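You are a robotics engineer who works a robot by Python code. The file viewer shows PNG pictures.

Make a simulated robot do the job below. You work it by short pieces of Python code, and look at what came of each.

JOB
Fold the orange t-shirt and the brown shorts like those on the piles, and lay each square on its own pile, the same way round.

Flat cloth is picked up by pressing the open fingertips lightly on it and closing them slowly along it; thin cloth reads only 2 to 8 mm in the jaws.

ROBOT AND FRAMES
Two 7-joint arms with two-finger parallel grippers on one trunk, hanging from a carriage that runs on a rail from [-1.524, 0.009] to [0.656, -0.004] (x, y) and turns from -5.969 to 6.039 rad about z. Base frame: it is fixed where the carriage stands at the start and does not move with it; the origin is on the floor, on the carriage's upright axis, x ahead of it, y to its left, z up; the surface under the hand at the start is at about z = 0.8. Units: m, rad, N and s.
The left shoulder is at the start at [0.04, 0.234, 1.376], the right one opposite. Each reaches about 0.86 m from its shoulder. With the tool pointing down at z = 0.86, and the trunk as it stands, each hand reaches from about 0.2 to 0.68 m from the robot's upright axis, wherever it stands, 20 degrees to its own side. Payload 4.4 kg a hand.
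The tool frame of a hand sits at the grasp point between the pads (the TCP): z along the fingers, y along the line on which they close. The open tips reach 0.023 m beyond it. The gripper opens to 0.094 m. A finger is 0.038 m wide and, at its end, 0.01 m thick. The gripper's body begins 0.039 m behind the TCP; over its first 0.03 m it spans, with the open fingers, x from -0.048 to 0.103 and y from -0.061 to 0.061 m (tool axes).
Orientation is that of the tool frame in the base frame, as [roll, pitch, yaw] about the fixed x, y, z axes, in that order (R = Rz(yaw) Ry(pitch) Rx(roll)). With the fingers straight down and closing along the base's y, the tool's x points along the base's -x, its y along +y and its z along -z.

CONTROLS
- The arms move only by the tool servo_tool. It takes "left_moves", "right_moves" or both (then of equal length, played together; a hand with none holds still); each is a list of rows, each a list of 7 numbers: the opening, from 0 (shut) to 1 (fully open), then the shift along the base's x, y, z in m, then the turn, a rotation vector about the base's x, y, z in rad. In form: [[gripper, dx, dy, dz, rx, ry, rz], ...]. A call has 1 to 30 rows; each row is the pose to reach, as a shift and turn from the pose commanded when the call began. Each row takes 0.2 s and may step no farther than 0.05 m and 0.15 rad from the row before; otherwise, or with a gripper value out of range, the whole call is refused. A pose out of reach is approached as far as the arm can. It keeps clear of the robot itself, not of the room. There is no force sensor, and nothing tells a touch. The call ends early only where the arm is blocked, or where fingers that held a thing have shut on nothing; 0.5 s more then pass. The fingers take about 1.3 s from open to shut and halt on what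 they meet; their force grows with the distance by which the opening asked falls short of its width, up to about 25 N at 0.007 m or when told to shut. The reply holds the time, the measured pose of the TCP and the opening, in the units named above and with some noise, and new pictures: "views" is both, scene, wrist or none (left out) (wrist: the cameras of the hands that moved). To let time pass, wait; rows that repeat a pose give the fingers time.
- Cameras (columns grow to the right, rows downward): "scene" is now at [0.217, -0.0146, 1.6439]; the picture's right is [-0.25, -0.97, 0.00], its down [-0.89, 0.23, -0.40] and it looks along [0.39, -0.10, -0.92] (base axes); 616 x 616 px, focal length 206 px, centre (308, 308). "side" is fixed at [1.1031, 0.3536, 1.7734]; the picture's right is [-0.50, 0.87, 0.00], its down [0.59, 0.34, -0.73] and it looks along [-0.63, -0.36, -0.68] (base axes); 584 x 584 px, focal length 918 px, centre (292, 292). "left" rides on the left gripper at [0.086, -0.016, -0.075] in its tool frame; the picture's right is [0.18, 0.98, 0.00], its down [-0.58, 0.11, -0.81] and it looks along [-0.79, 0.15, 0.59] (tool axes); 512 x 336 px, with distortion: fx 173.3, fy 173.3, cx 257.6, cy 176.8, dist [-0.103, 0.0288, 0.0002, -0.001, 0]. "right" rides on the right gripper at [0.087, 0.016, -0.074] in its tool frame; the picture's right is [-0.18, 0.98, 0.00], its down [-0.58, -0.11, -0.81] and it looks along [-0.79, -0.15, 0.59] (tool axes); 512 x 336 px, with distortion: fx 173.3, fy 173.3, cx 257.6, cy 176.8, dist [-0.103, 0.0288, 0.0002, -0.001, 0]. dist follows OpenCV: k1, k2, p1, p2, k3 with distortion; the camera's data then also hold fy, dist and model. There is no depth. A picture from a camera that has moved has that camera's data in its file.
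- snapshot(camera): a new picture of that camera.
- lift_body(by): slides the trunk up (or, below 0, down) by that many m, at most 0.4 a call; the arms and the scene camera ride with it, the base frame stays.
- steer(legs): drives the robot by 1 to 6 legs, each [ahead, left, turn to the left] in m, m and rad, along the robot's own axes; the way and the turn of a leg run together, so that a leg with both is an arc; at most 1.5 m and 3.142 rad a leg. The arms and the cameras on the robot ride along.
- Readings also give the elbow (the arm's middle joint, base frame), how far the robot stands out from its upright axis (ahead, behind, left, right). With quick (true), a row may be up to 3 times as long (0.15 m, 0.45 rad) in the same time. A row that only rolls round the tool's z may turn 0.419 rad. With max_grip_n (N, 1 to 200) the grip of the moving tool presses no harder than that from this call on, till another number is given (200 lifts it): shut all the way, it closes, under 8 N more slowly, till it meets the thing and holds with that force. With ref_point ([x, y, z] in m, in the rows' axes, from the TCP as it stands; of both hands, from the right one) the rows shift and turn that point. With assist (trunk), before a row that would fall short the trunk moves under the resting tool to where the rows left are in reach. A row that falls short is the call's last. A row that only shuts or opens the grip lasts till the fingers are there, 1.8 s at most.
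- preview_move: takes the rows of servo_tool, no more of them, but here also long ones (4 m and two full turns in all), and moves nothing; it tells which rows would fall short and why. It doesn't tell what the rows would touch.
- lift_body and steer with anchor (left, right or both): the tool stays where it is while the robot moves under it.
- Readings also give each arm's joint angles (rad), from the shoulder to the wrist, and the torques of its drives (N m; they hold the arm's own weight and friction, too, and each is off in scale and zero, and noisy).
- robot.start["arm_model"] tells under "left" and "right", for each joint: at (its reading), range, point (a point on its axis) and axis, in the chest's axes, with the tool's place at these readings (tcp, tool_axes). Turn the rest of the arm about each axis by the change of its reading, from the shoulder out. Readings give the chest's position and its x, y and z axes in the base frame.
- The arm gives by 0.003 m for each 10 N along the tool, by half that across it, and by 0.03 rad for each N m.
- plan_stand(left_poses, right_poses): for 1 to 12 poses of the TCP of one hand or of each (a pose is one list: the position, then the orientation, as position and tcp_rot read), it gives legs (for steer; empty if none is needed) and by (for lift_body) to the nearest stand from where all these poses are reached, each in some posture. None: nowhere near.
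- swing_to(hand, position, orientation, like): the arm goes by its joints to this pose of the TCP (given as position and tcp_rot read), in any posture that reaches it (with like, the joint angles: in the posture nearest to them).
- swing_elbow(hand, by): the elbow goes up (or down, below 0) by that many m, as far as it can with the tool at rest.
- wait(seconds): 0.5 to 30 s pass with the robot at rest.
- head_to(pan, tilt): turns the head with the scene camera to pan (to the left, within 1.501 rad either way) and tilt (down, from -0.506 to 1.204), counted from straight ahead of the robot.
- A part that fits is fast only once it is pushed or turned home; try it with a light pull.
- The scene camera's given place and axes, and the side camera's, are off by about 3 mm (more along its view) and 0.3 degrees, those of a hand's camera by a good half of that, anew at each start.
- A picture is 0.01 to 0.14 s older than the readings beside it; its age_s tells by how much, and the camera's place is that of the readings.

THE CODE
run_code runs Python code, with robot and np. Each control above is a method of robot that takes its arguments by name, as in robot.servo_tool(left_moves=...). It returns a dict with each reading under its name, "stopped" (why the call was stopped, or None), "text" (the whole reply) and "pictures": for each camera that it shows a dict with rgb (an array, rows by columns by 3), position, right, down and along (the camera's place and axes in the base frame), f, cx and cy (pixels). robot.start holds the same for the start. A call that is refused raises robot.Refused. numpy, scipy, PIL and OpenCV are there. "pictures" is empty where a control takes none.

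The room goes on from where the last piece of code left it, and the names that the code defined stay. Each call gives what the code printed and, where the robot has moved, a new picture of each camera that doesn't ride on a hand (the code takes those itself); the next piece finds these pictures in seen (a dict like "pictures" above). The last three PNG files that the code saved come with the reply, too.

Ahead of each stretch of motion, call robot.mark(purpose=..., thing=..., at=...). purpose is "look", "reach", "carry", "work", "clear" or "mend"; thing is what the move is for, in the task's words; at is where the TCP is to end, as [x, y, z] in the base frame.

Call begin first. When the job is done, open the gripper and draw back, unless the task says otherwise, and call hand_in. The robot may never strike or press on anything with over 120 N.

Request:
begin()

```text
The code runs in /workdir/runs/start0.
clock: 0.0
left_position: [0.4601, 0.195, 1.0719]
left_tcp_rot: [3.142, 0.0, -3.142]
left_gripper_width: 0.094
left_joint angles: [0.59, 0.539, -0.672, 1.953, 0.85, -2.009, 0.862]
left_joint torques: [14.22, 4.22, 3.97, 4.3, -0.05, -0.02, 0.09]
left_elbow: [0.245, 0.41, 1.115]
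right_position: [0.5939, -0.1818, 1.1041]
right_tcp_rot: [-3.142, 0.0, -3.14]
right_gripper_width: 0.094
right_joint angles: [1.105, 0.52, -1.126, 1.445, 1.143, -1.703, 0.805]
right_joint torques: [22.35, 3.83, 8.96, 3.55, 0.31, -0.05, 0.32]
right_elbow: [0.349, -0.396, 1.236]
trunk travel left (down, up): [-0.513, 0.257]
robot x, y, heading: [0.0011, 0.002, -0.002]
stands out: [0.65, 0.09, 0.49, 0.48]
chest position: [-0.0, -0.0, 1.3764]
chest axes: [[1.0, 0.0, 0.0], [0.0, 1.0, 0.0], [0.0, 0.0, 1.0]]
head pan, tilt: [-0.251, 1.161]
at 0 s; pictures: scene, side
```

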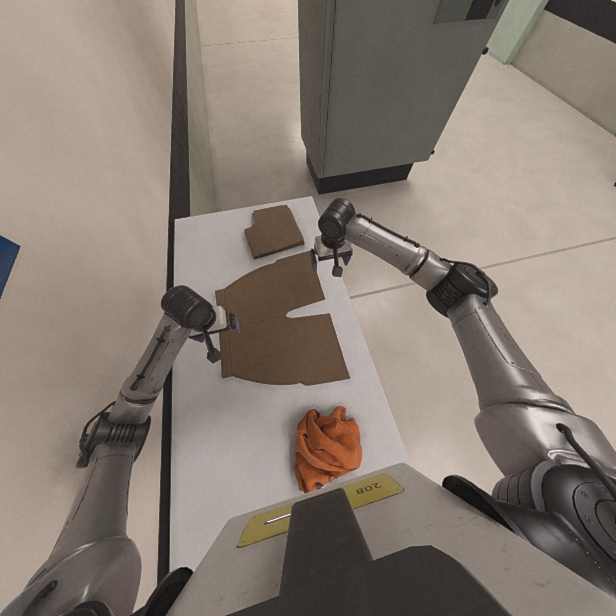

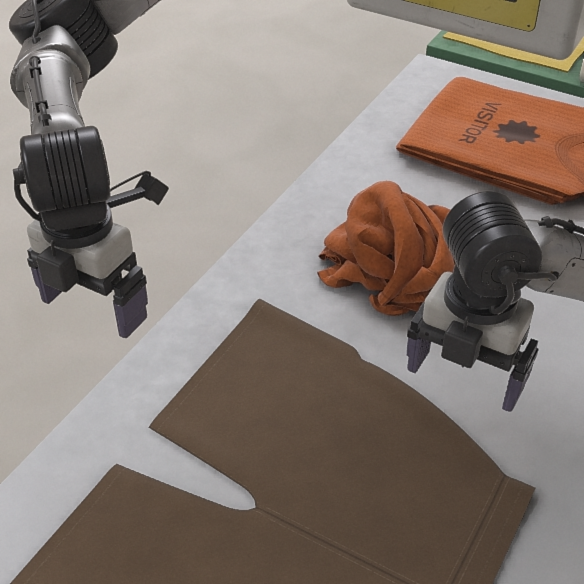

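```python
import numpy as np, cv2, json
from PIL import Image
s=robot.start
for k,v in s.items():
    if k not in ('pictures',): print(k, v if k!='text' else '')
for k,p in s['pictures'].items():
    print(k,{a:b for a,b in p.items() if a!='rgb'})
    Image.fromarray(p['rgb']).resize((1232,1232),Image.LANCZOS).save(f'{k}0.png')
print([m for m in dir(robot) if not m.startswith('_')])
```

```text
stopped None
text 
clock 0.0
left_position [0.4601, 0.195, 1.0719]
left_tcp_rot [3.142, 0.0, -3.142]
left_gripper_width 0.094
left_joint angles [0.59, 0.539, -0.672, 1.953, 0.85, -2.009, 0.862]
left_joint torques [14.22, 4.22, 3.97, 4.3, -0.05, -0.02, 0.09]
left_elbow [0.245, 0.41, 1.115]
right_position [0.5939, -0.1818, 1.1041]
right_tcp_rot [-3.142, 0.0, -3.14]
right_gripper_width 0.094
right_joint angles [1.105, 0.52, -1.126, 1.445, 1.143, -1.703, 0.805]
right_joint torques [22.35, 3.83, 8.96, 3.55, 0.31, -0.05, 0.32]
right_elbow [0.349, -0.396, 1.236]
trunk travel left (down, up) [-0.513, 0.257]
robot x, y, heading [0.0011, 0.002, -0.002]
stands out [0.65, 0.09, 0.49, 0.48]
chest position [-0.0, -0.0, 1.3764]
chest axes [[1.0, 0.0, 0.0], [0.0, 1.0, 0.0], [0.0, 0.0, 1.0]]
head pan, tilt [-0.251, 1.161]
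arm_model {'left': {'at': [0.58975, 0.53913, -0.6716, 1.95355, 0.84945, -2.0094, 0.86149], 'range': [[-1.15192, 2.96706], [-0.40143, 2.56563], [-2.56563, 2.56563], [0.03491, 2.51327], [-2.86234, 2.86234], [-2.00713, 2.00713], [-3.00197, 3.00197]], 'point': [[0.04, 0.1614, 0.0], [0.04, 0.2344, 0.0], [0.0936, 0.292, -0.0801], [0.2446, 0.4099, -0.2618], [0.3296, 0.347, -0.2363], [0.4602, 0.1949, -0.1424], [0.4602, 0.1949, -0.1974]], 'axis': [[0.0, -1.0, 0.0], [0.8311, 0.0, 0.5562], [-0.4773, -0.5134, 0.7132], [-0.2936, -0.6718, -0.6801], [-0.59, 0.6871, -0.424], [-0.7587, -0.6515, -0.0001], [0.0004, -0.0006, 1.0]], 'slides': [False, False, False, False, False, False, False], 'tcp': [0.4601, 0.195, -0.3044], 'tool_axes': [[-1.0, -0.0002, 0.0004], [-0.0002, 1.0, 0.0006], [-0.0004, 0.0006, -1.0]]}, 'right': {'at': [1.10427, 0.52046, -1.12644, 1.44583, 1.14389, -1.70327, 0.8046], 'range': [[-1.15192, 2.96706], [-0.40143, 2.56563], [-2.56563, 2.56563], [0.03491, 2.51327], [-2.86234, 2.86234], [-2.00713, 2.00713], [-3.00197, 3.00197]], 'point': [[0.04, -0.1614, 0.0], [0.04, -0.2343, 0.0], [0.1271, -0.2902, -0.0438], [0.3488, -0.3961, -0.1404], [0.442, -0.3401, -0.1395], [0.5939, -0.1818, -0.1103], [0.5939, -0.1818, -0.1653]], 'axis': [[0.0, -1.0, 0.0], [-0.4498, 0.0, -0.8931], [0.7748, -0.4973, -0.3903], [0.2152, -0.373, 0.9025], [0.6863, 0.7152, 0.132], [0.7215, -0.6924, 0.0006], [0.0004, -0.0004, -1.0]], 'slides': [False, False, False, False, False, False, False], 'tcp': [0.5939, -0.1818, -0.2723], 'tool_axes': [[-1.0, -0.0014, -0.0004], [-0.0014, 1.0, -0.0004], [0.0004, -0.0004, -1.0]]}}
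scene {'position': array([ 0.217 , -0.0146,  1.6439]), 'right': array([-0.2481, -0.9687,  0.    ]), 'down': array([-0.8883,  0.2275, -0.3989]), 'along': array([ 0.3864, -0.099 , -0.917 ]), 'f': 206.4, 'cx': 308.0, 'cy': 308.0, 'age_s': 0.123}
right {'position': array([ 0.5072, -0.166 ,  1.178 ]), 'right': array([1.827e-01, 9.832e-01, 1.000e-04]), 'down': array([ 0.5801, -0.1078,  0.8074]), 'along': array([ 0.7938, -0.1475, -0.5901]), 'f': 173.3, 'cx': 257.6, 'cy': 176.8, 'fy': 173.3, 'dist': array([-0.103 ,  0.0288,  0.0002, -0.001 ,  0.    ]), 'model': 'radial', 'age_s': 0.115}
left {'position': array([0.3739, 0.1778, 1.1461]), 'right': array([-1.843e-01,  9.829e-01,  5.000e-04]), 'down': array([0.5806, 0.1086, 0.8069]), 'along': array([ 0.793 ,  0.149 , -0.5907]), 'f': 173.3, 'cx': 257.6, 'cy': 176.8, 'fy': 173.3, 'dist': array([-0.103 ,  0.0288,  0.0002, -0.001 ,  0.    ]), 'model': 'radial', 'age_s': 0.121}
side {'position': array([1.1031, 0.3536, 1.7734]), 'right': array([-0.4994,  0.8664,  0.    ]), 'down': array([ 0.5928,  0.3417, -0.7293]), 'along': array([-0.6319, -0.3642, -0.6842]), 'f': 917.9, 'cx': 292.0, 'cy': 292.0, 'age_s': 0.102}
['Refused', 'start']
at 0 s; pictures: right0.png, left0.png, side0.png
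```

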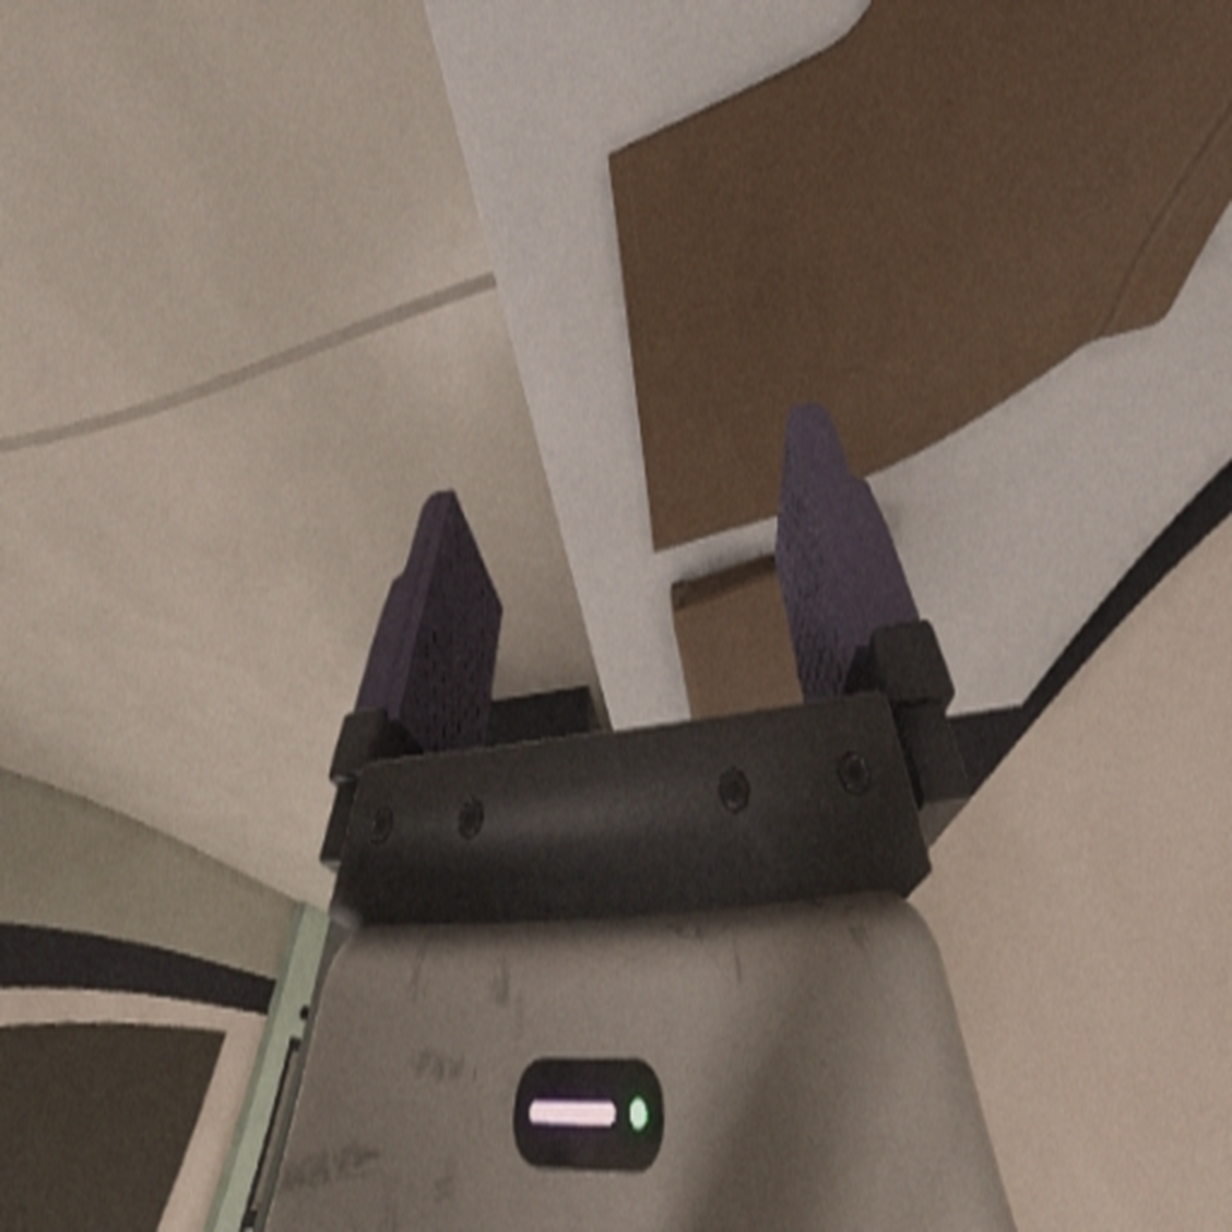

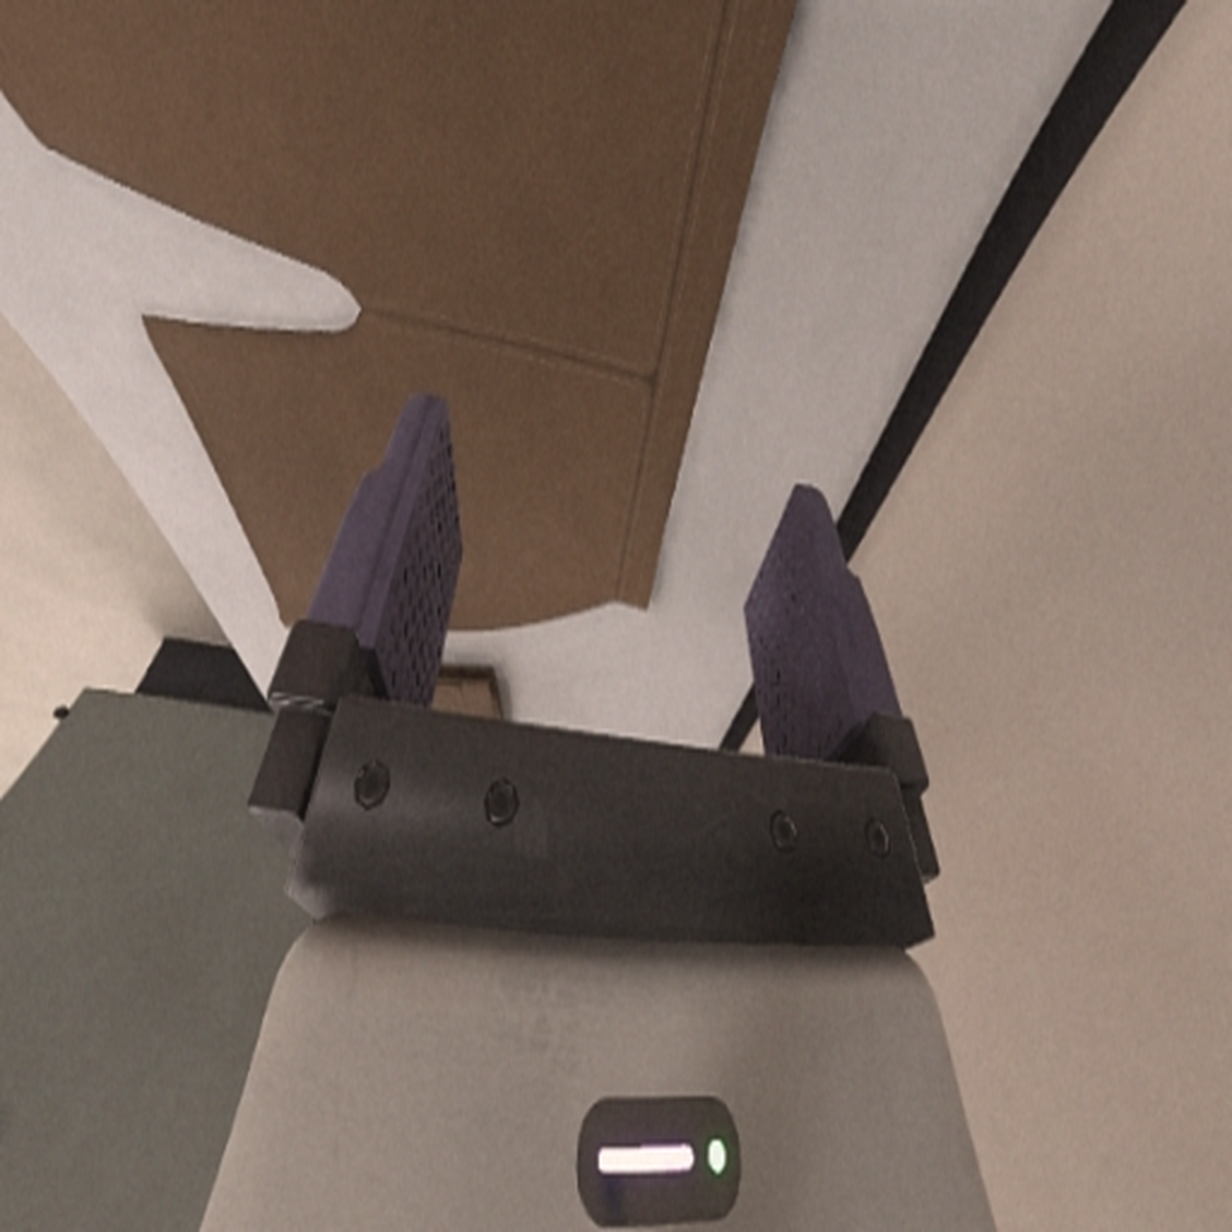

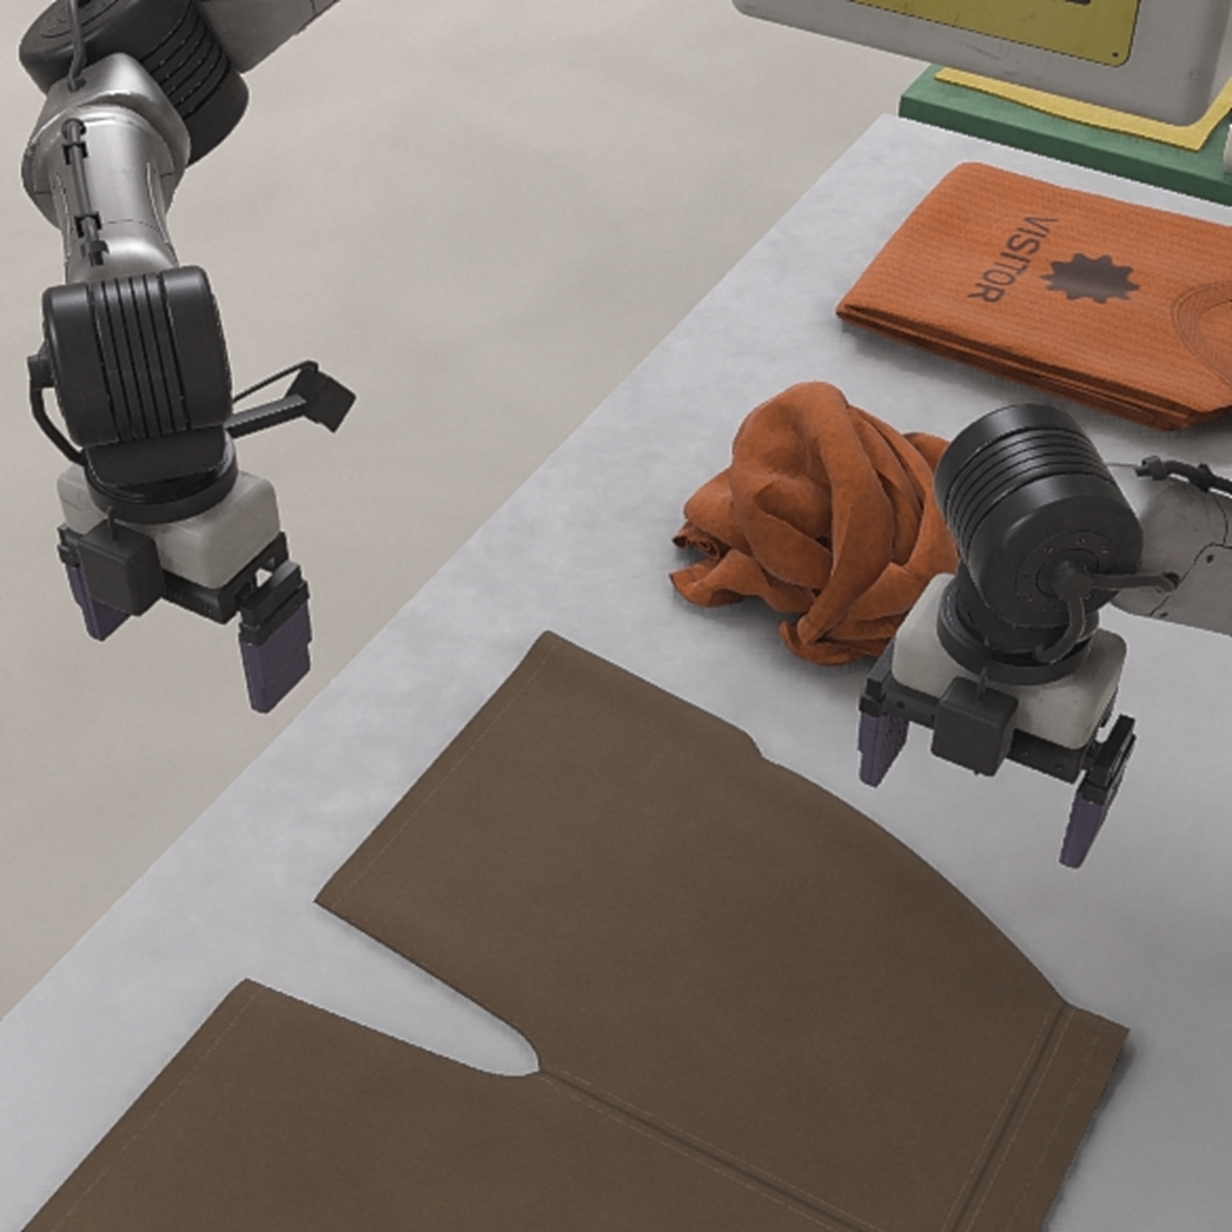

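```python
def proj(p,P):
    P=np.asarray(P,float); d=P-p['position']
    x=d@p['right']; y=d@p['down']; z=d@p['along']
    z=np.where(z>1e-3,z,np.nan)
    a=x/z;b=y/z
    if 'dist' in p:
        k1,k2,p1,p2,k3=p['dist']; r2=a*a+b*b
        bad=r2>3.5
        f=1+k1*r2+k2*r2**2+k3*r2**3
        a,b=a*f+2*p1*a*b+p2*(r2+2*a*a), b*f+p1*(r2+2*b*b)+2*p2*a*b
        a=np.where(bad,np.nan,a)
    return np.stack([p['cx']+p['f']*a,p['cy']+p.get('fy',p['f'])*b],-1)
def ray(p,u,v):
    if 'dist' in p:
        K=np.array([[p['f'],0,p['cx']],[0,p['fy'],p['cy']],[0,0,1]])
        a,b=cv2.undistortPointsIter(np.array([[[u,v]]],float),K,np.array(p['dist']),None,None,(3,100,1e-9))[0,0]
    else:
        a=(u-p['cx'])/p['f'];b=(v-p['cy'])/p['f']
    d=a*p['right']+b*p['down']+p['along']
    return d/np.linalg.norm(d)
def bp(p,u,v,z=0.8):
    d=ray(p,u,v);return p['position']+d*(z-p['position'][2])/d[2]
def tri(*obs):
    A=np.zeros((3,3));b=np.zeros(3)
    for p,u,v in obs:
        d=ray(p,u,v);M=np.eye(3)-np.outer(d,d);A+=M;b+=M@p['position']
    X=np.linalg.solve(A,b)
    return X,[float(np.linalg.norm(np.cross(X-p['position'],ray(p,u,v)))) for p,u,v in obs]
def ortho(p,x0,x1,y0,y1,z=0.8,res=0.001,grid=0.1,name=None,gain=1.0,marks=None):
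    # picture: up = +x, left = +y
    xs=np.arange(x1,x0,-res);ys=np.arange(y1,y0,-res)
    X,Y=np.meshgrid(xs,ys,indexing='ij')
    uv=proj(p,np.stack([X,Y,np.full_like(X,z)],-1))
    uv=np.nan_to_num(uv,nan=-1e4).astype(np.float32)-(0.0 if 'dist' in p else 0.0)
    im=cv2.remap(p['rgb'],uv[...,0]-0.5,uv[...,1]-0.5,cv2.INTER_CUBIC)
    im=np.clip(im.astype(float)*gain,0,255).astype(np.uint8)
    if grid:
        ov=im.copy()
        for x in np.arange(np.ceil(x0/grid)*grid,x1,grid):
            r=int(round((x1-x)/res));cv2.line(ov,(0,r),(im.shape[1],r),(0,255,255),1)
        for y in np.arange(np.ceil(y0/grid)*grid,y1,grid):
            c=int(round((y1-y)/res));cv2.line(ov,(c,0),(c,im.shape[0]),(0,255,255),1)
        im=cv2.addWeighted(im,0.75,ov,0.25,0)
        for x in np.arange(np.ceil(x0/grid)*grid,x1,grid):
            r=int(round((x1-x)/res));cv2.putText(im,f'x{x:.2f}',(2,r-2),0,0.45,(0,0,255),1,cv2.LINE_AA)
        for y in np.arange(np.ceil(y0/grid)*grid,y1,grid):
            c=int(round((y1-y)/res));cv2.putText(im,f'y{y:.2f}',(c+2,12),0,0.45,(0,0,255),1,cv2.LINE_AA)
    if marks is not None:
        for m in marks:
            cv2.circle(im,(int(round((y1-m[1])/res)),int(round((x1-m[0])/res))),4,(0,255,0),1,cv2.LINE_AA)
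    if name: Image.fromarray(im).save(name)
    return im
def crop(p,u0,u1,v0,v1,k,name,gain=1.0):
    im=cv2.resize(p['rgb'][v0:v1,u0:u1],None,fx=k,fy=k,interpolation=cv2.INTER_CUBIC)
    im=np.clip(im.astype(float)*gain,0,255).astype(np.uint8)
    Image.fromarray(im).save(name);return im
P0=s['pictures']
ortho(P0['scene'],-0.1,1.3,-0.4,0.5,res=0.00125,name='a.png',gain=1.2)
ortho(P0['side'],-0.7,0.8,-0.4,0.5,res=0.00125,name='b.png',gain=1.2)
crop(P0['scene'],220,340,190,280,9,'c.png',1.5)
print(tri((P0['scene'],349.5,379),(P0['side'],259.5,299)))
print(tri((P0['scene'],331,313.5),(P0['side'],149.5,427)))
print(tri((P0['scene'],222,377),(P0['side'],535.5,488)))
print(tri((P0['scene'],286,314.5),(P0['side'],255.5,508)))
```

```text
(array([ 0.2439164 , -0.19229666,  0.80267856]), [0.006021024289154775, 0.006021024289154804])
(array([ 0.52467144, -0.19999446,  0.79380982]), [0.0013574535915030468, 0.0013574535915031143])
(array([0.37076186, 0.2851766 , 0.81073318]), [0.002257717846157876, 0.0022577178461579746])
(array([ 0.5662819 , -0.00587689,  0.8020946 ]), [0.001760110026469246, 0.0017601100264692385])
at 0 s; pictures: a.png, b.png, c.png
```

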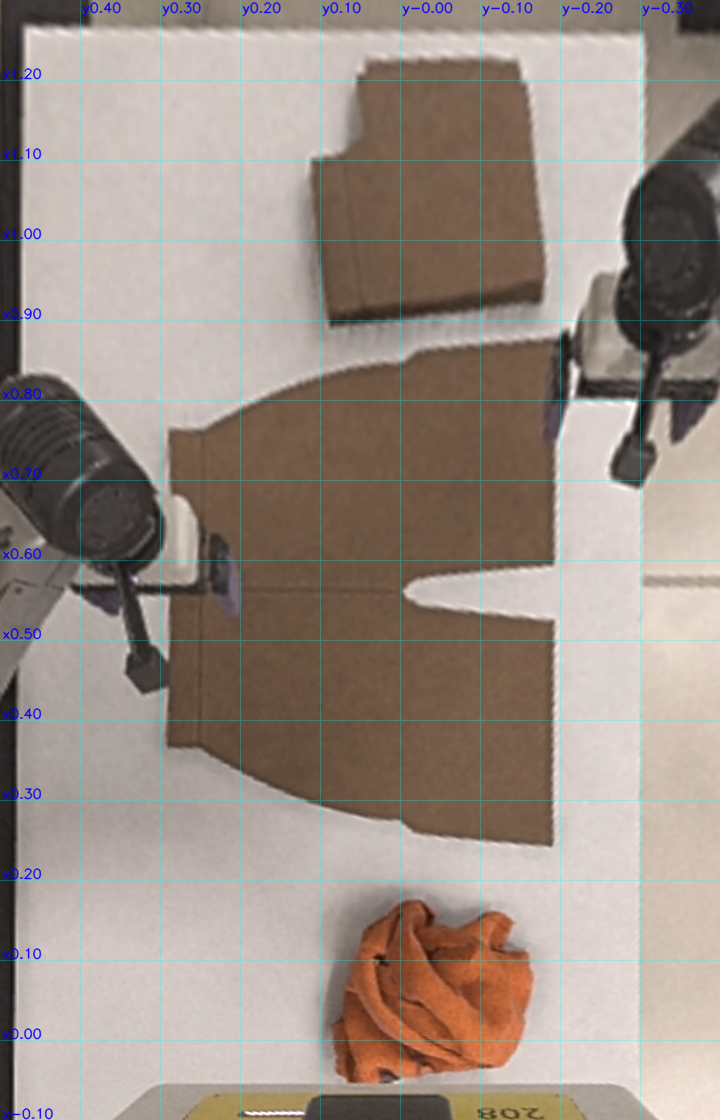

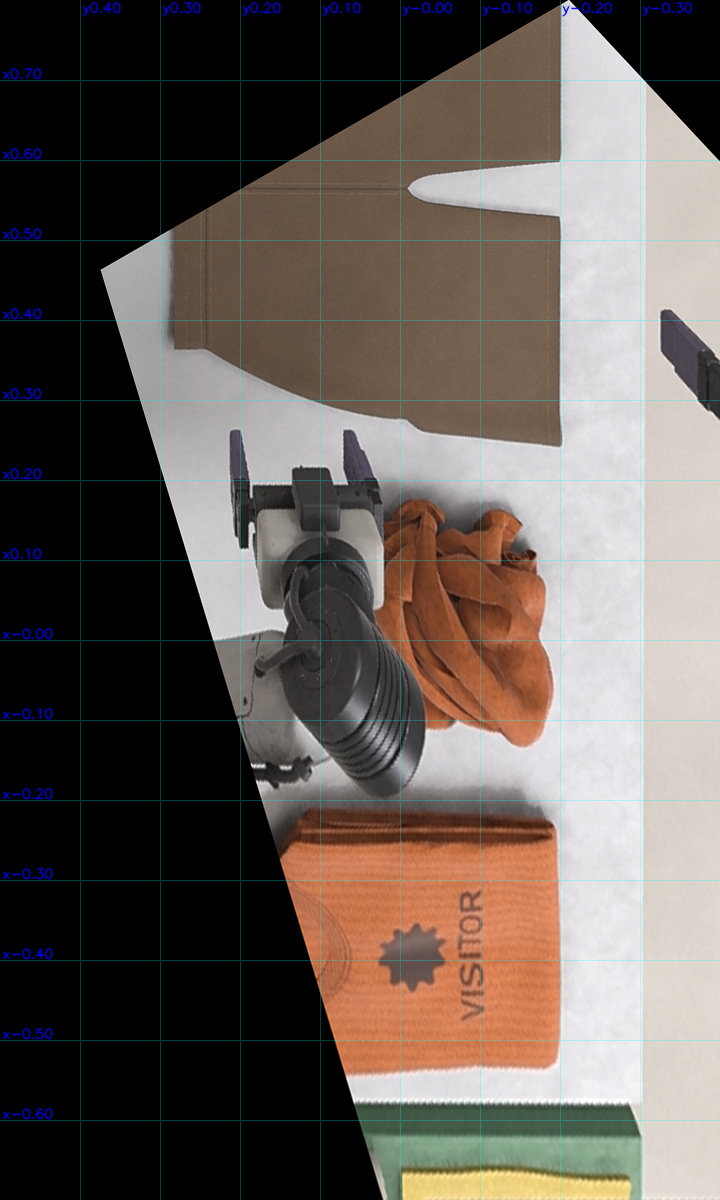

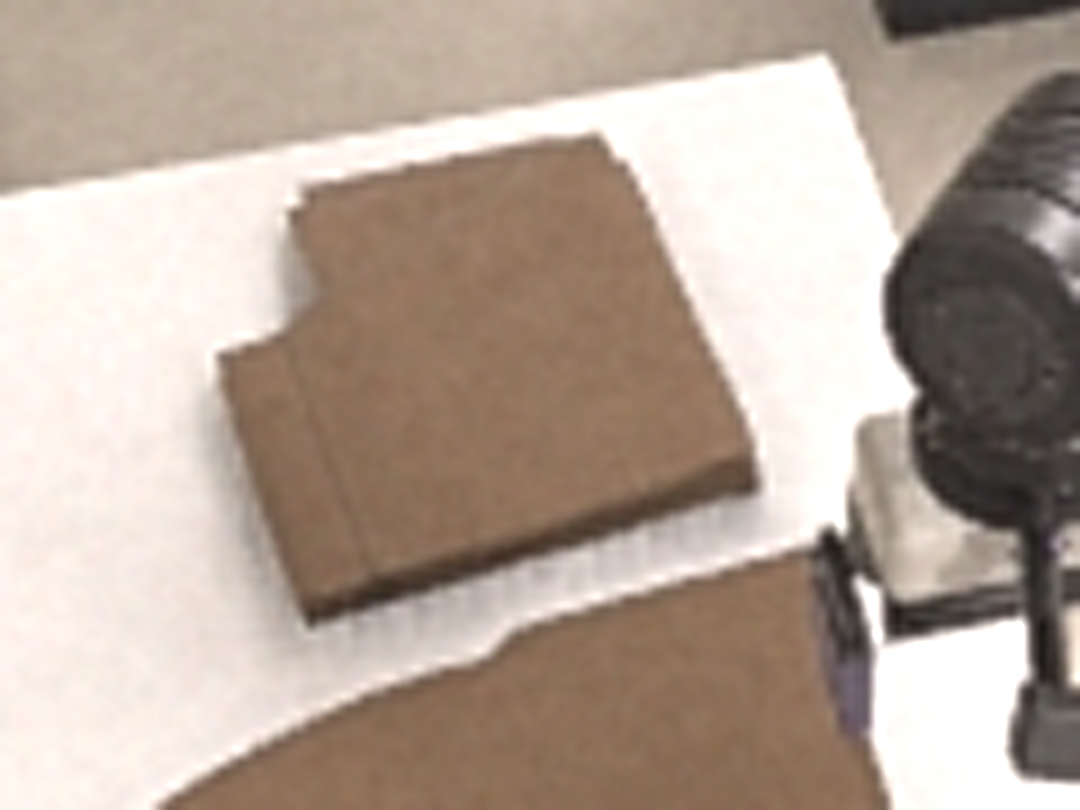

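```python
import time
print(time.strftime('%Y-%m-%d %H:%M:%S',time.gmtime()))
def snap(cam,n=1):
    acc=None
    for i in range(n):
        r=robot.snapshot(camera=cam); p=r['pictures'][cam]
        acc=p['rgb'].astype(float) if acc is None else acc+p['rgb']
    p=dict(p); p['rgbf']=acc/n; p['rgb']=np.clip(acc/n+0.5,0,255).astype(np.uint8)
    global last; last=r
    return p
t=time.time();sc=snap('scene',12);print(time.time()-t)
print(last['text'])
def stretch(im,lo,hi): return np.clip((im-lo)/(hi-lo)*255,0,255).astype(np.uint8)
im=cv2.resize(sc['rgbf'][195:270,235:315],None,fx=13,fy=13,interpolation=cv2.INTER_CUBIC)
Image.fromarray(stretch(im.mean(2),40,110)).save('a.png')
rr=snap('right',8); ll=snap('left',8)
im1=cv2.resize(rr['rgbf'][130:210,260:400],None,fx=8,fy=8,interpolation=cv2.INTER_CUBIC)
im2=cv2.resize(ll['rgbf'][150:210,130:270],None,fx=8,fy=8,interpolation=cv2.INTER_CUBIC)
Image.fromarray(stretch(np.vstack([im1,im2]),10,160)).save('b.png')
sd=snap('side',8)
im=cv2.resize(sd['rgbf'][60:220,384:584],None,fx=6,fy=6,interpolation=cv2.INTER_CUBIC)
Image.fromarray(stretch(im,0,220)).save('c.png')
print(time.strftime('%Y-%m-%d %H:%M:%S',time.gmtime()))
```

```text
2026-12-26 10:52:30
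6.600115060806274
taken
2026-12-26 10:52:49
at 0 s; pictures: a.png, b.png, c.png
```

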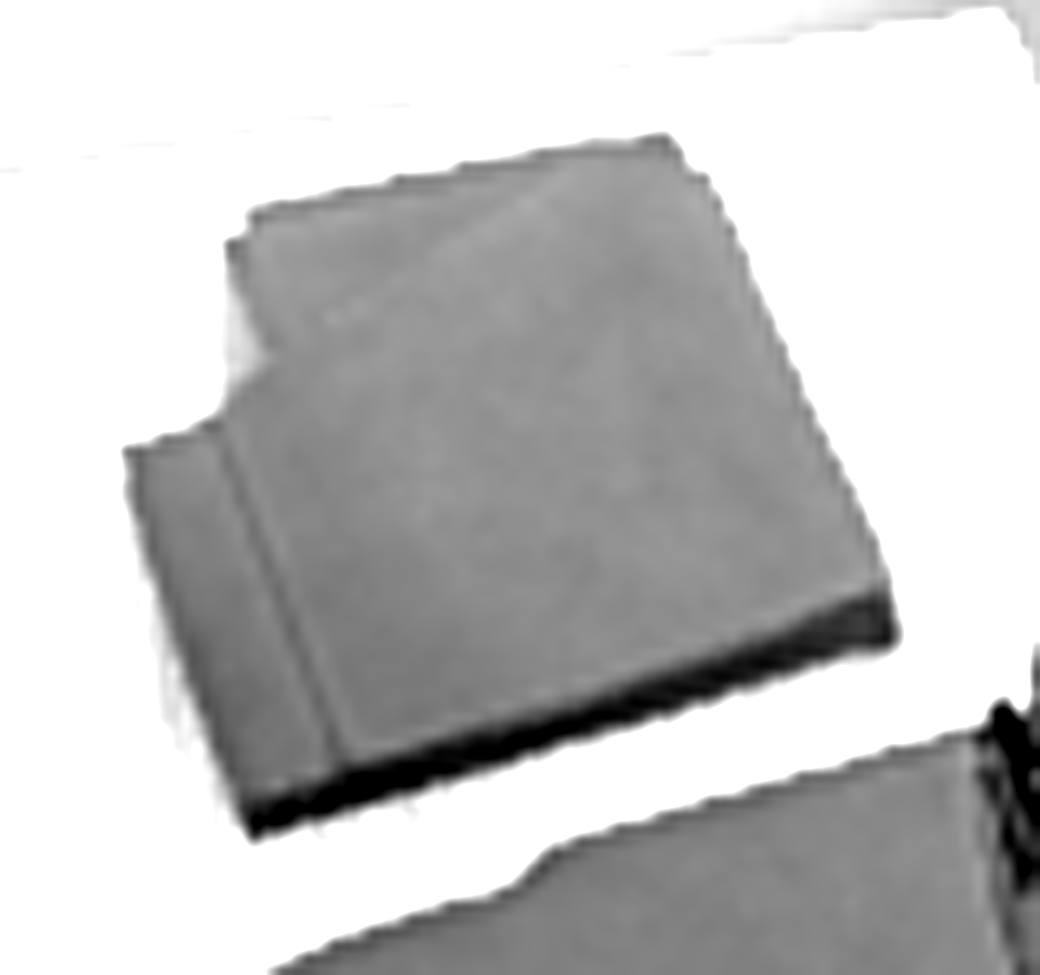

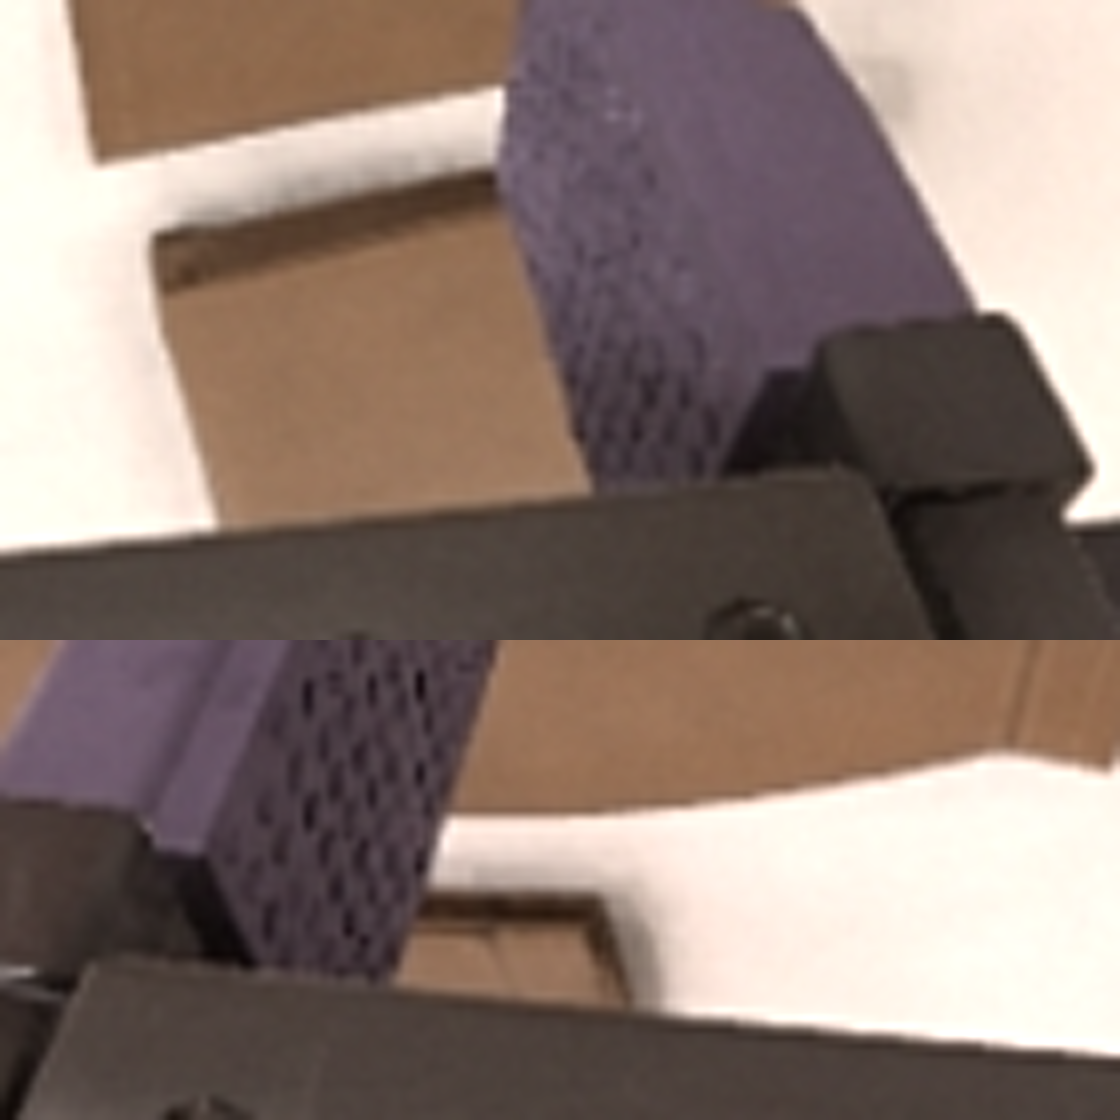

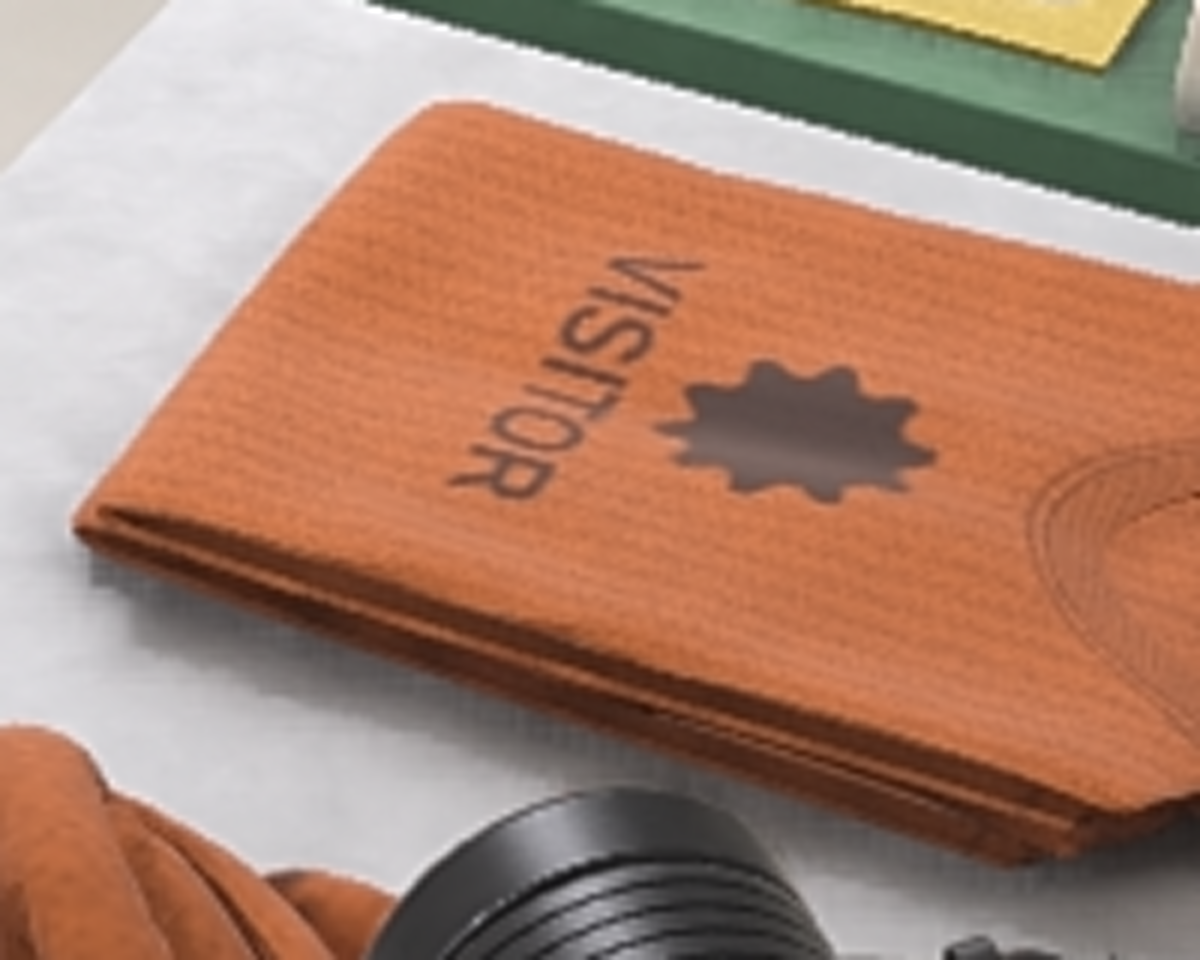

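```python
from scipy.spatial.transform import Rotation as Ro, Slerp
from scipy.optimize import least_squares
AM=s['arm_model']
R0=np.diag([-1.,1,-1])
def Rz(a): return Ro.from_rotvec([0,0,a]).as_matrix()
def Rv(v): return Ro.from_rotvec(v).as_matrix()
D=np.radians
def ori(yaw,lean=(0,0)):
    # yaw (deg) about z from start orientation; lean=(lx,ly) deg: the fingers point toward +x / +y by that much
    return Rv([D(lean[1]),-D(lean[0]),0])@Rz(D(yaw))@R0
def eul(R): return list(Ro.from_matrix(R).as_euler('xyz'))
def fk(h,q,full=False):
    m=AM[h];R=np.eye(3);t=np.zeros(3);pts=[];axs=[]
    for i in range(7):
        a=np.array(m['axis'][i]);a/=np.linalg.norm(a);p=np.array(m['point'][i])
        pts.append(R@p+t);axs.append(R@a)
        Ri=Rv(a*(q[i]-m['at'][i]));ti=p-Ri@p
        t=R@ti+t;R=R@Ri
    P=R@np.array(m['tcp'])+t;RR=R@np.array(m['tool_axes']).T
    return (P,RR,np.array(pts),np.array(axs)) if full else (P,RR)
def ik(h,P,R,stand,q0=None):
    x,hd,cz=stand;Rc=Rz(hd);Pc=Rc.T@(np.array(P)-[x,0,cz]);RC=Rc.T@R
    rg=np.array(AM[h]['range']);lo=rg[:,0]+0.03;hi=rg[:,1]-0.03
    q=np.clip(np.array(AM[h]['at'] if q0 is None else q0,float),lo,hi)
    for it in range(150):
        p,r,pts,axs=fk(h,q,True)
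        e=np.r_[Pc-p,0.3*Ro.from_matrix(RC@r.T).as_rotvec()]
        if np.linalg.norm(e)<3e-4:break
        J=np.vstack([np.cross(axs,p-pts).T,0.3*axs.T])
        dq=J.T@np.linalg.solve(J@J.T+1e-3*np.eye(6),e)
        blk=((q<=lo)&(dq<0))|((q>=hi)&(dq>0))
        if blk.any():
            J[:,blk]=0;dq=J.T@np.linalg.solve(J@J.T+1e-3*np.eye(6),e)
        dq*=min(1,0.3/np.abs(dq).max());q=np.clip(q+dq,lo,hi)
    return q,float(np.linalg.norm(e)),Rc@pts[3]+[x,0,cz]
for v in [(733/2.11,8/2.11),(1215/2.11,122/2.11)]:
    for z in (1.1,1.15,1.2,1.25): print(z,bp(P0['side'],*v,z).round(3))
LP=[[0.39,0.263,0.823]+eul(ori(-90)),[0.565,0.263,1.0]+eul(ori(-90)),[0.75,0.263,0.83]+eul(ori(-90))]
RP=[[0.27,-0.175,0.823]+eul(ori(90)),[0.565,-0.175,1.11]+eul(ori(90)),[0.87,-0.175,0.83]+eul(ori(90))]
print(robot.plan_stand(left_poses=LP,right_poses=RP)['text'])
for st in [(0.15,0,1.376),(0.2,0,1.376),(0.25,0,1.376),(0.2,0,1.28),(0.25,0,1.3),(0.25,D(-15),1.376),(0.25,D(15),1.376)]:
    print(st)
    for h,PP,yw in (('left',LP,-90),('right',RP,90)):
        for p in PP:
            q,e,el=ik(h,p[:3],ori(yw),st);print('  ',h,p[:3],q.round(2),round(e,4),el.round(2))
```

```text
1.1 [-0.152 -0.267  1.1  ]
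1.15 [-0.058 -0.22   1.15 ]
1.2 [ 0.035 -0.174  1.2  ]
1.25 [ 0.128 -0.128  1.25 ]
1.1 [-0.164  0.106  1.1  ]
1.15 [-0.07   0.124  1.15 ]
1.2 [0.024 0.142 1.2  ]
1.25 [0.118 0.161 1.25 ]
legs: [[0.2309, -0.0014, 0.0]]
by: -0.1
(0.15, 0, 1.376)
   left [0.39, 0.263, 0.823] [ 0.17  0.92 -1.18  1.97  0.51 -1.19 -0.47] 0.0001 [0.24 0.52 1.13]
   left [0.565, 0.263, 1.0] [ 0.58  0.88 -0.96  2.    0.96 -1.6  -0.65] 0.0001 [0.35 0.51 1.17]
   left [0.75, 0.263, 0.83] [ 0.82  0.33 -1.08  0.7   0.95 -1.16 -1.25] 0.0003 [0.46 0.33 1.14]
   right [0.27, -0.175, 0.823] [ 0.39  0.78 -1.8   2.11  0.23 -1.28  0.1 ] 0.0002 [ 0.29 -0.48  1.11]
   right [0.565, -0.175, 1.11] [ 1.07  0.79 -1.29  2.14  1.23 -1.68 -0.29] 0.0 [ 0.44 -0.48  1.25]
   right [0.87, -0.175, 0.83] [ 1.04  0.09 -1.59  0.36  1.42 -0.99 -1.25] 0.0767 [ 0.51 -0.19  1.19]
(0.2, 0, 1.376)
   left [0.39, 0.263, 0.823] [ 0.07  0.96 -1.2   2.05  0.41 -1.17 -0.39] 0.0 [0.27 0.52 1.14]
   left [0.565, 0.263, 1.0] [ 0.49  0.95 -0.96  2.15  0.93 -1.59 -0.57] 0.0 [0.37 0.52 1.17]
   left [0.75, 0.263, 0.83] [ 0.71  0.48 -1.09  1.04  0.91 -1.21 -1.07] 0.0002 [0.48 0.38 1.12]
   right [0.27, -0.175, 0.823] [ 0.32  0.78 -1.87  2.13  0.11 -1.31  0.18] 0.0001 [ 0.32 -0.48  1.1 ]
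   right [0.565, -0.175, 1.11] [ 1.03  0.83 -1.3   2.3   1.21 -1.7  -0.17] 0.0 [ 0.48 -0.49  1.24]
   right [0.87, -0.175, 0.83] [ 1.02  0.09 -1.6   0.36  1.42 -1.   -1.25] 0.0364 [ 0.56 -0.18  1.18]
(0.25, 0, 1.376)
   left [0.39, 0.263, 0.823] [-0.03  0.99 -1.22  2.1   0.28 -1.15 -0.31] 0.0 [0.29 0.53 1.15]
   left [0.565, 0.263, 1.0] [ 0.4   1.02 -0.96  2.29  0.87 -1.57 -0.49] 0.0 [0.39 0.54 1.18]
   left [0.75, 0.263, 0.83] [ 0.62  0.59 -1.1   1.28  0.87 -1.23 -0.95] 0.0003 [0.49 0.42 1.12]
   right [0.27, -0.175, 0.823] [ 0.25  0.77 -1.93  2.13 -0.01 -1.33  0.26] 0.0 [ 0.35 -0.47  1.09]
   right [0.565, -0.175, 1.11] [ 0.98  0.85 -1.32  2.45  1.17 -1.73 -0.05] 0.0 [ 0.52 -0.5   1.23]
   right [0.87, -0.175, 0.83] [ 0.95  0.11 -1.38  0.42  1.19 -1.06 -1.22] 0.0003 [ 0.6  -0.24  1.16]
(0.2, 0, 1.28)
   left [0.39, 0.263, 0.823] [ 0.08  1.08 -1.12  2.35  0.49 -1.36 -0.35] 0.0 [0.27 0.55 1.08]
   left [0.565, 0.263, 1.0] [ 0.6   0.97 -0.82  2.3   1.12 -1.8  -0.5 ] 0.0 [0.39 0.53 1.1 ]
   left [0.75, 0.263, 0.83] [ 0.76  0.61 -1.04  1.35  0.94 -1.43 -0.96] 0.0002 [0.47 0.43 1.06]
   right [0.27, -0.175, 0.823] [ 0.38  0.84 -1.89  2.44  0.14 -1.55  0.21] 0.0001 [ 0.33 -0.49  1.02]
   right [0.565, -0.175, 1.11] [ 1.18  0.8  -1.14  2.35  1.47 -1.86 -0.1 ] 0.0 [ 0.5  -0.48  1.18]
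   right [0.87, -0.175, 0.83] [ 1.09  0.13 -1.35  0.48  1.21 -1.22 -1.21] 0.0003 [ 0.58 -0.25  1.11]
(0.25, 0, 1.3)
   left [0.39, 0.263, 0.823] [-0.03  1.09 -1.17  2.35  0.33 -1.3  -0.28] 0.0 [0.3  0.55 1.1 ]
   left [0.565, 0.263, 1.0] [ 0.48  1.04 -0.84  2.42  1.05 -1.74 -0.43] 0.0 [0.41 0.55 1.12]
   left [0.75, 0.263, 0.83] [ 0.66  0.68 -1.05  1.51  0.91 -1.4  -0.87] 0.0001 [0.49 0.45 1.07]
   right [0.27, -0.175, 0.823] [ 0.29  0.81 -1.97  2.38 -0.01 -1.53  0.27] 0.0 [ 0.36 -0.49  1.03]
   right [0.565, -0.175, 1.11] [ 1.13  0.83 -1.2   2.48  1.43 -1.83  0.01] 0.0056 [ 0.54 -0.49  1.19]
   right [0.87, -0.175, 0.83] [ 1.01  0.32 -1.4   0.89  1.15 -1.24 -0.98] 0.0001 [ 0.6  -0.32  1.11]
(0.25, np.float64(-0.2617993877991494), 1.376)
   left [0.39, 0.263, 0.823] [-0.28  1.06 -1.14  2.13  0.11 -1.05  0.  ] 0.0 [0.39 0.53 1.17]
   left [0.565, 0.263, 1.0] [ 0.02  1.33 -0.78  2.43  0.82 -1.31 -0.25] 0.0003 [0.47 0.56 1.27]
   left [0.75, 0.263, 0.83] [ 0.37  0.88 -0.94  1.5   0.9  -1.15 -0.79] 0.0001 [0.53 0.45 1.14]
   right [0.27, -0.175, 0.823] [ 0.36  0.74 -1.93  2.12  0.11 -1.33 -0.02] 0.0001 [ 0.26 -0.48  1.09]
   right [0.565, -0.175, 1.11] [ 1.08  0.57 -1.39  2.26  1.19 -1.75 -0.22] 0.0 [ 0.47 -0.48  1.22]
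   right [0.87, -0.175, 0.83] [ 1.01 -0.13 -1.66  0.36  1.35 -1.01 -1.25] 0.0461 [ 0.55 -0.19  1.18]
(0.25, np.float64(0.2617993877991494), 1.376)
   left [0.39, 0.263, 0.823] [ 0.2   0.86 -1.32  2.03  0.41 -1.25 -0.57] 0.0001 [0.22 0.51 1.12]
   left [0.565, 0.263, 1.0] [ 0.64  0.74 -1.13  2.12  0.89 -1.68 -0.65] 0.0 [0.35 0.51 1.15]
   left [0.75, 0.263, 0.83] [ 0.78  0.26 -1.24  0.97  0.88 -1.23 -1.12] 0.0 [0.47 0.37 1.12]
   right [0.27, -0.175, 0.823] [ 0.14  0.76 -1.94  2.11 -0.12 -1.35  0.56] 0.0002 [ 0.44 -0.44  1.09]
   right [0.565, -0.175, 1.11] [ 1.01  1.14 -1.42  2.48  1.21 -1.54  0.02] 0.0413 [ 0.59 -0.49  1.28]
   right [0.87, -0.175, 0.83] [ 0.83  0.59 -1.35  0.97  1.16 -1.07 -0.89] 0.0 [ 0.64 -0.33  1.16]
at 0 s; pictures: scene, side
```

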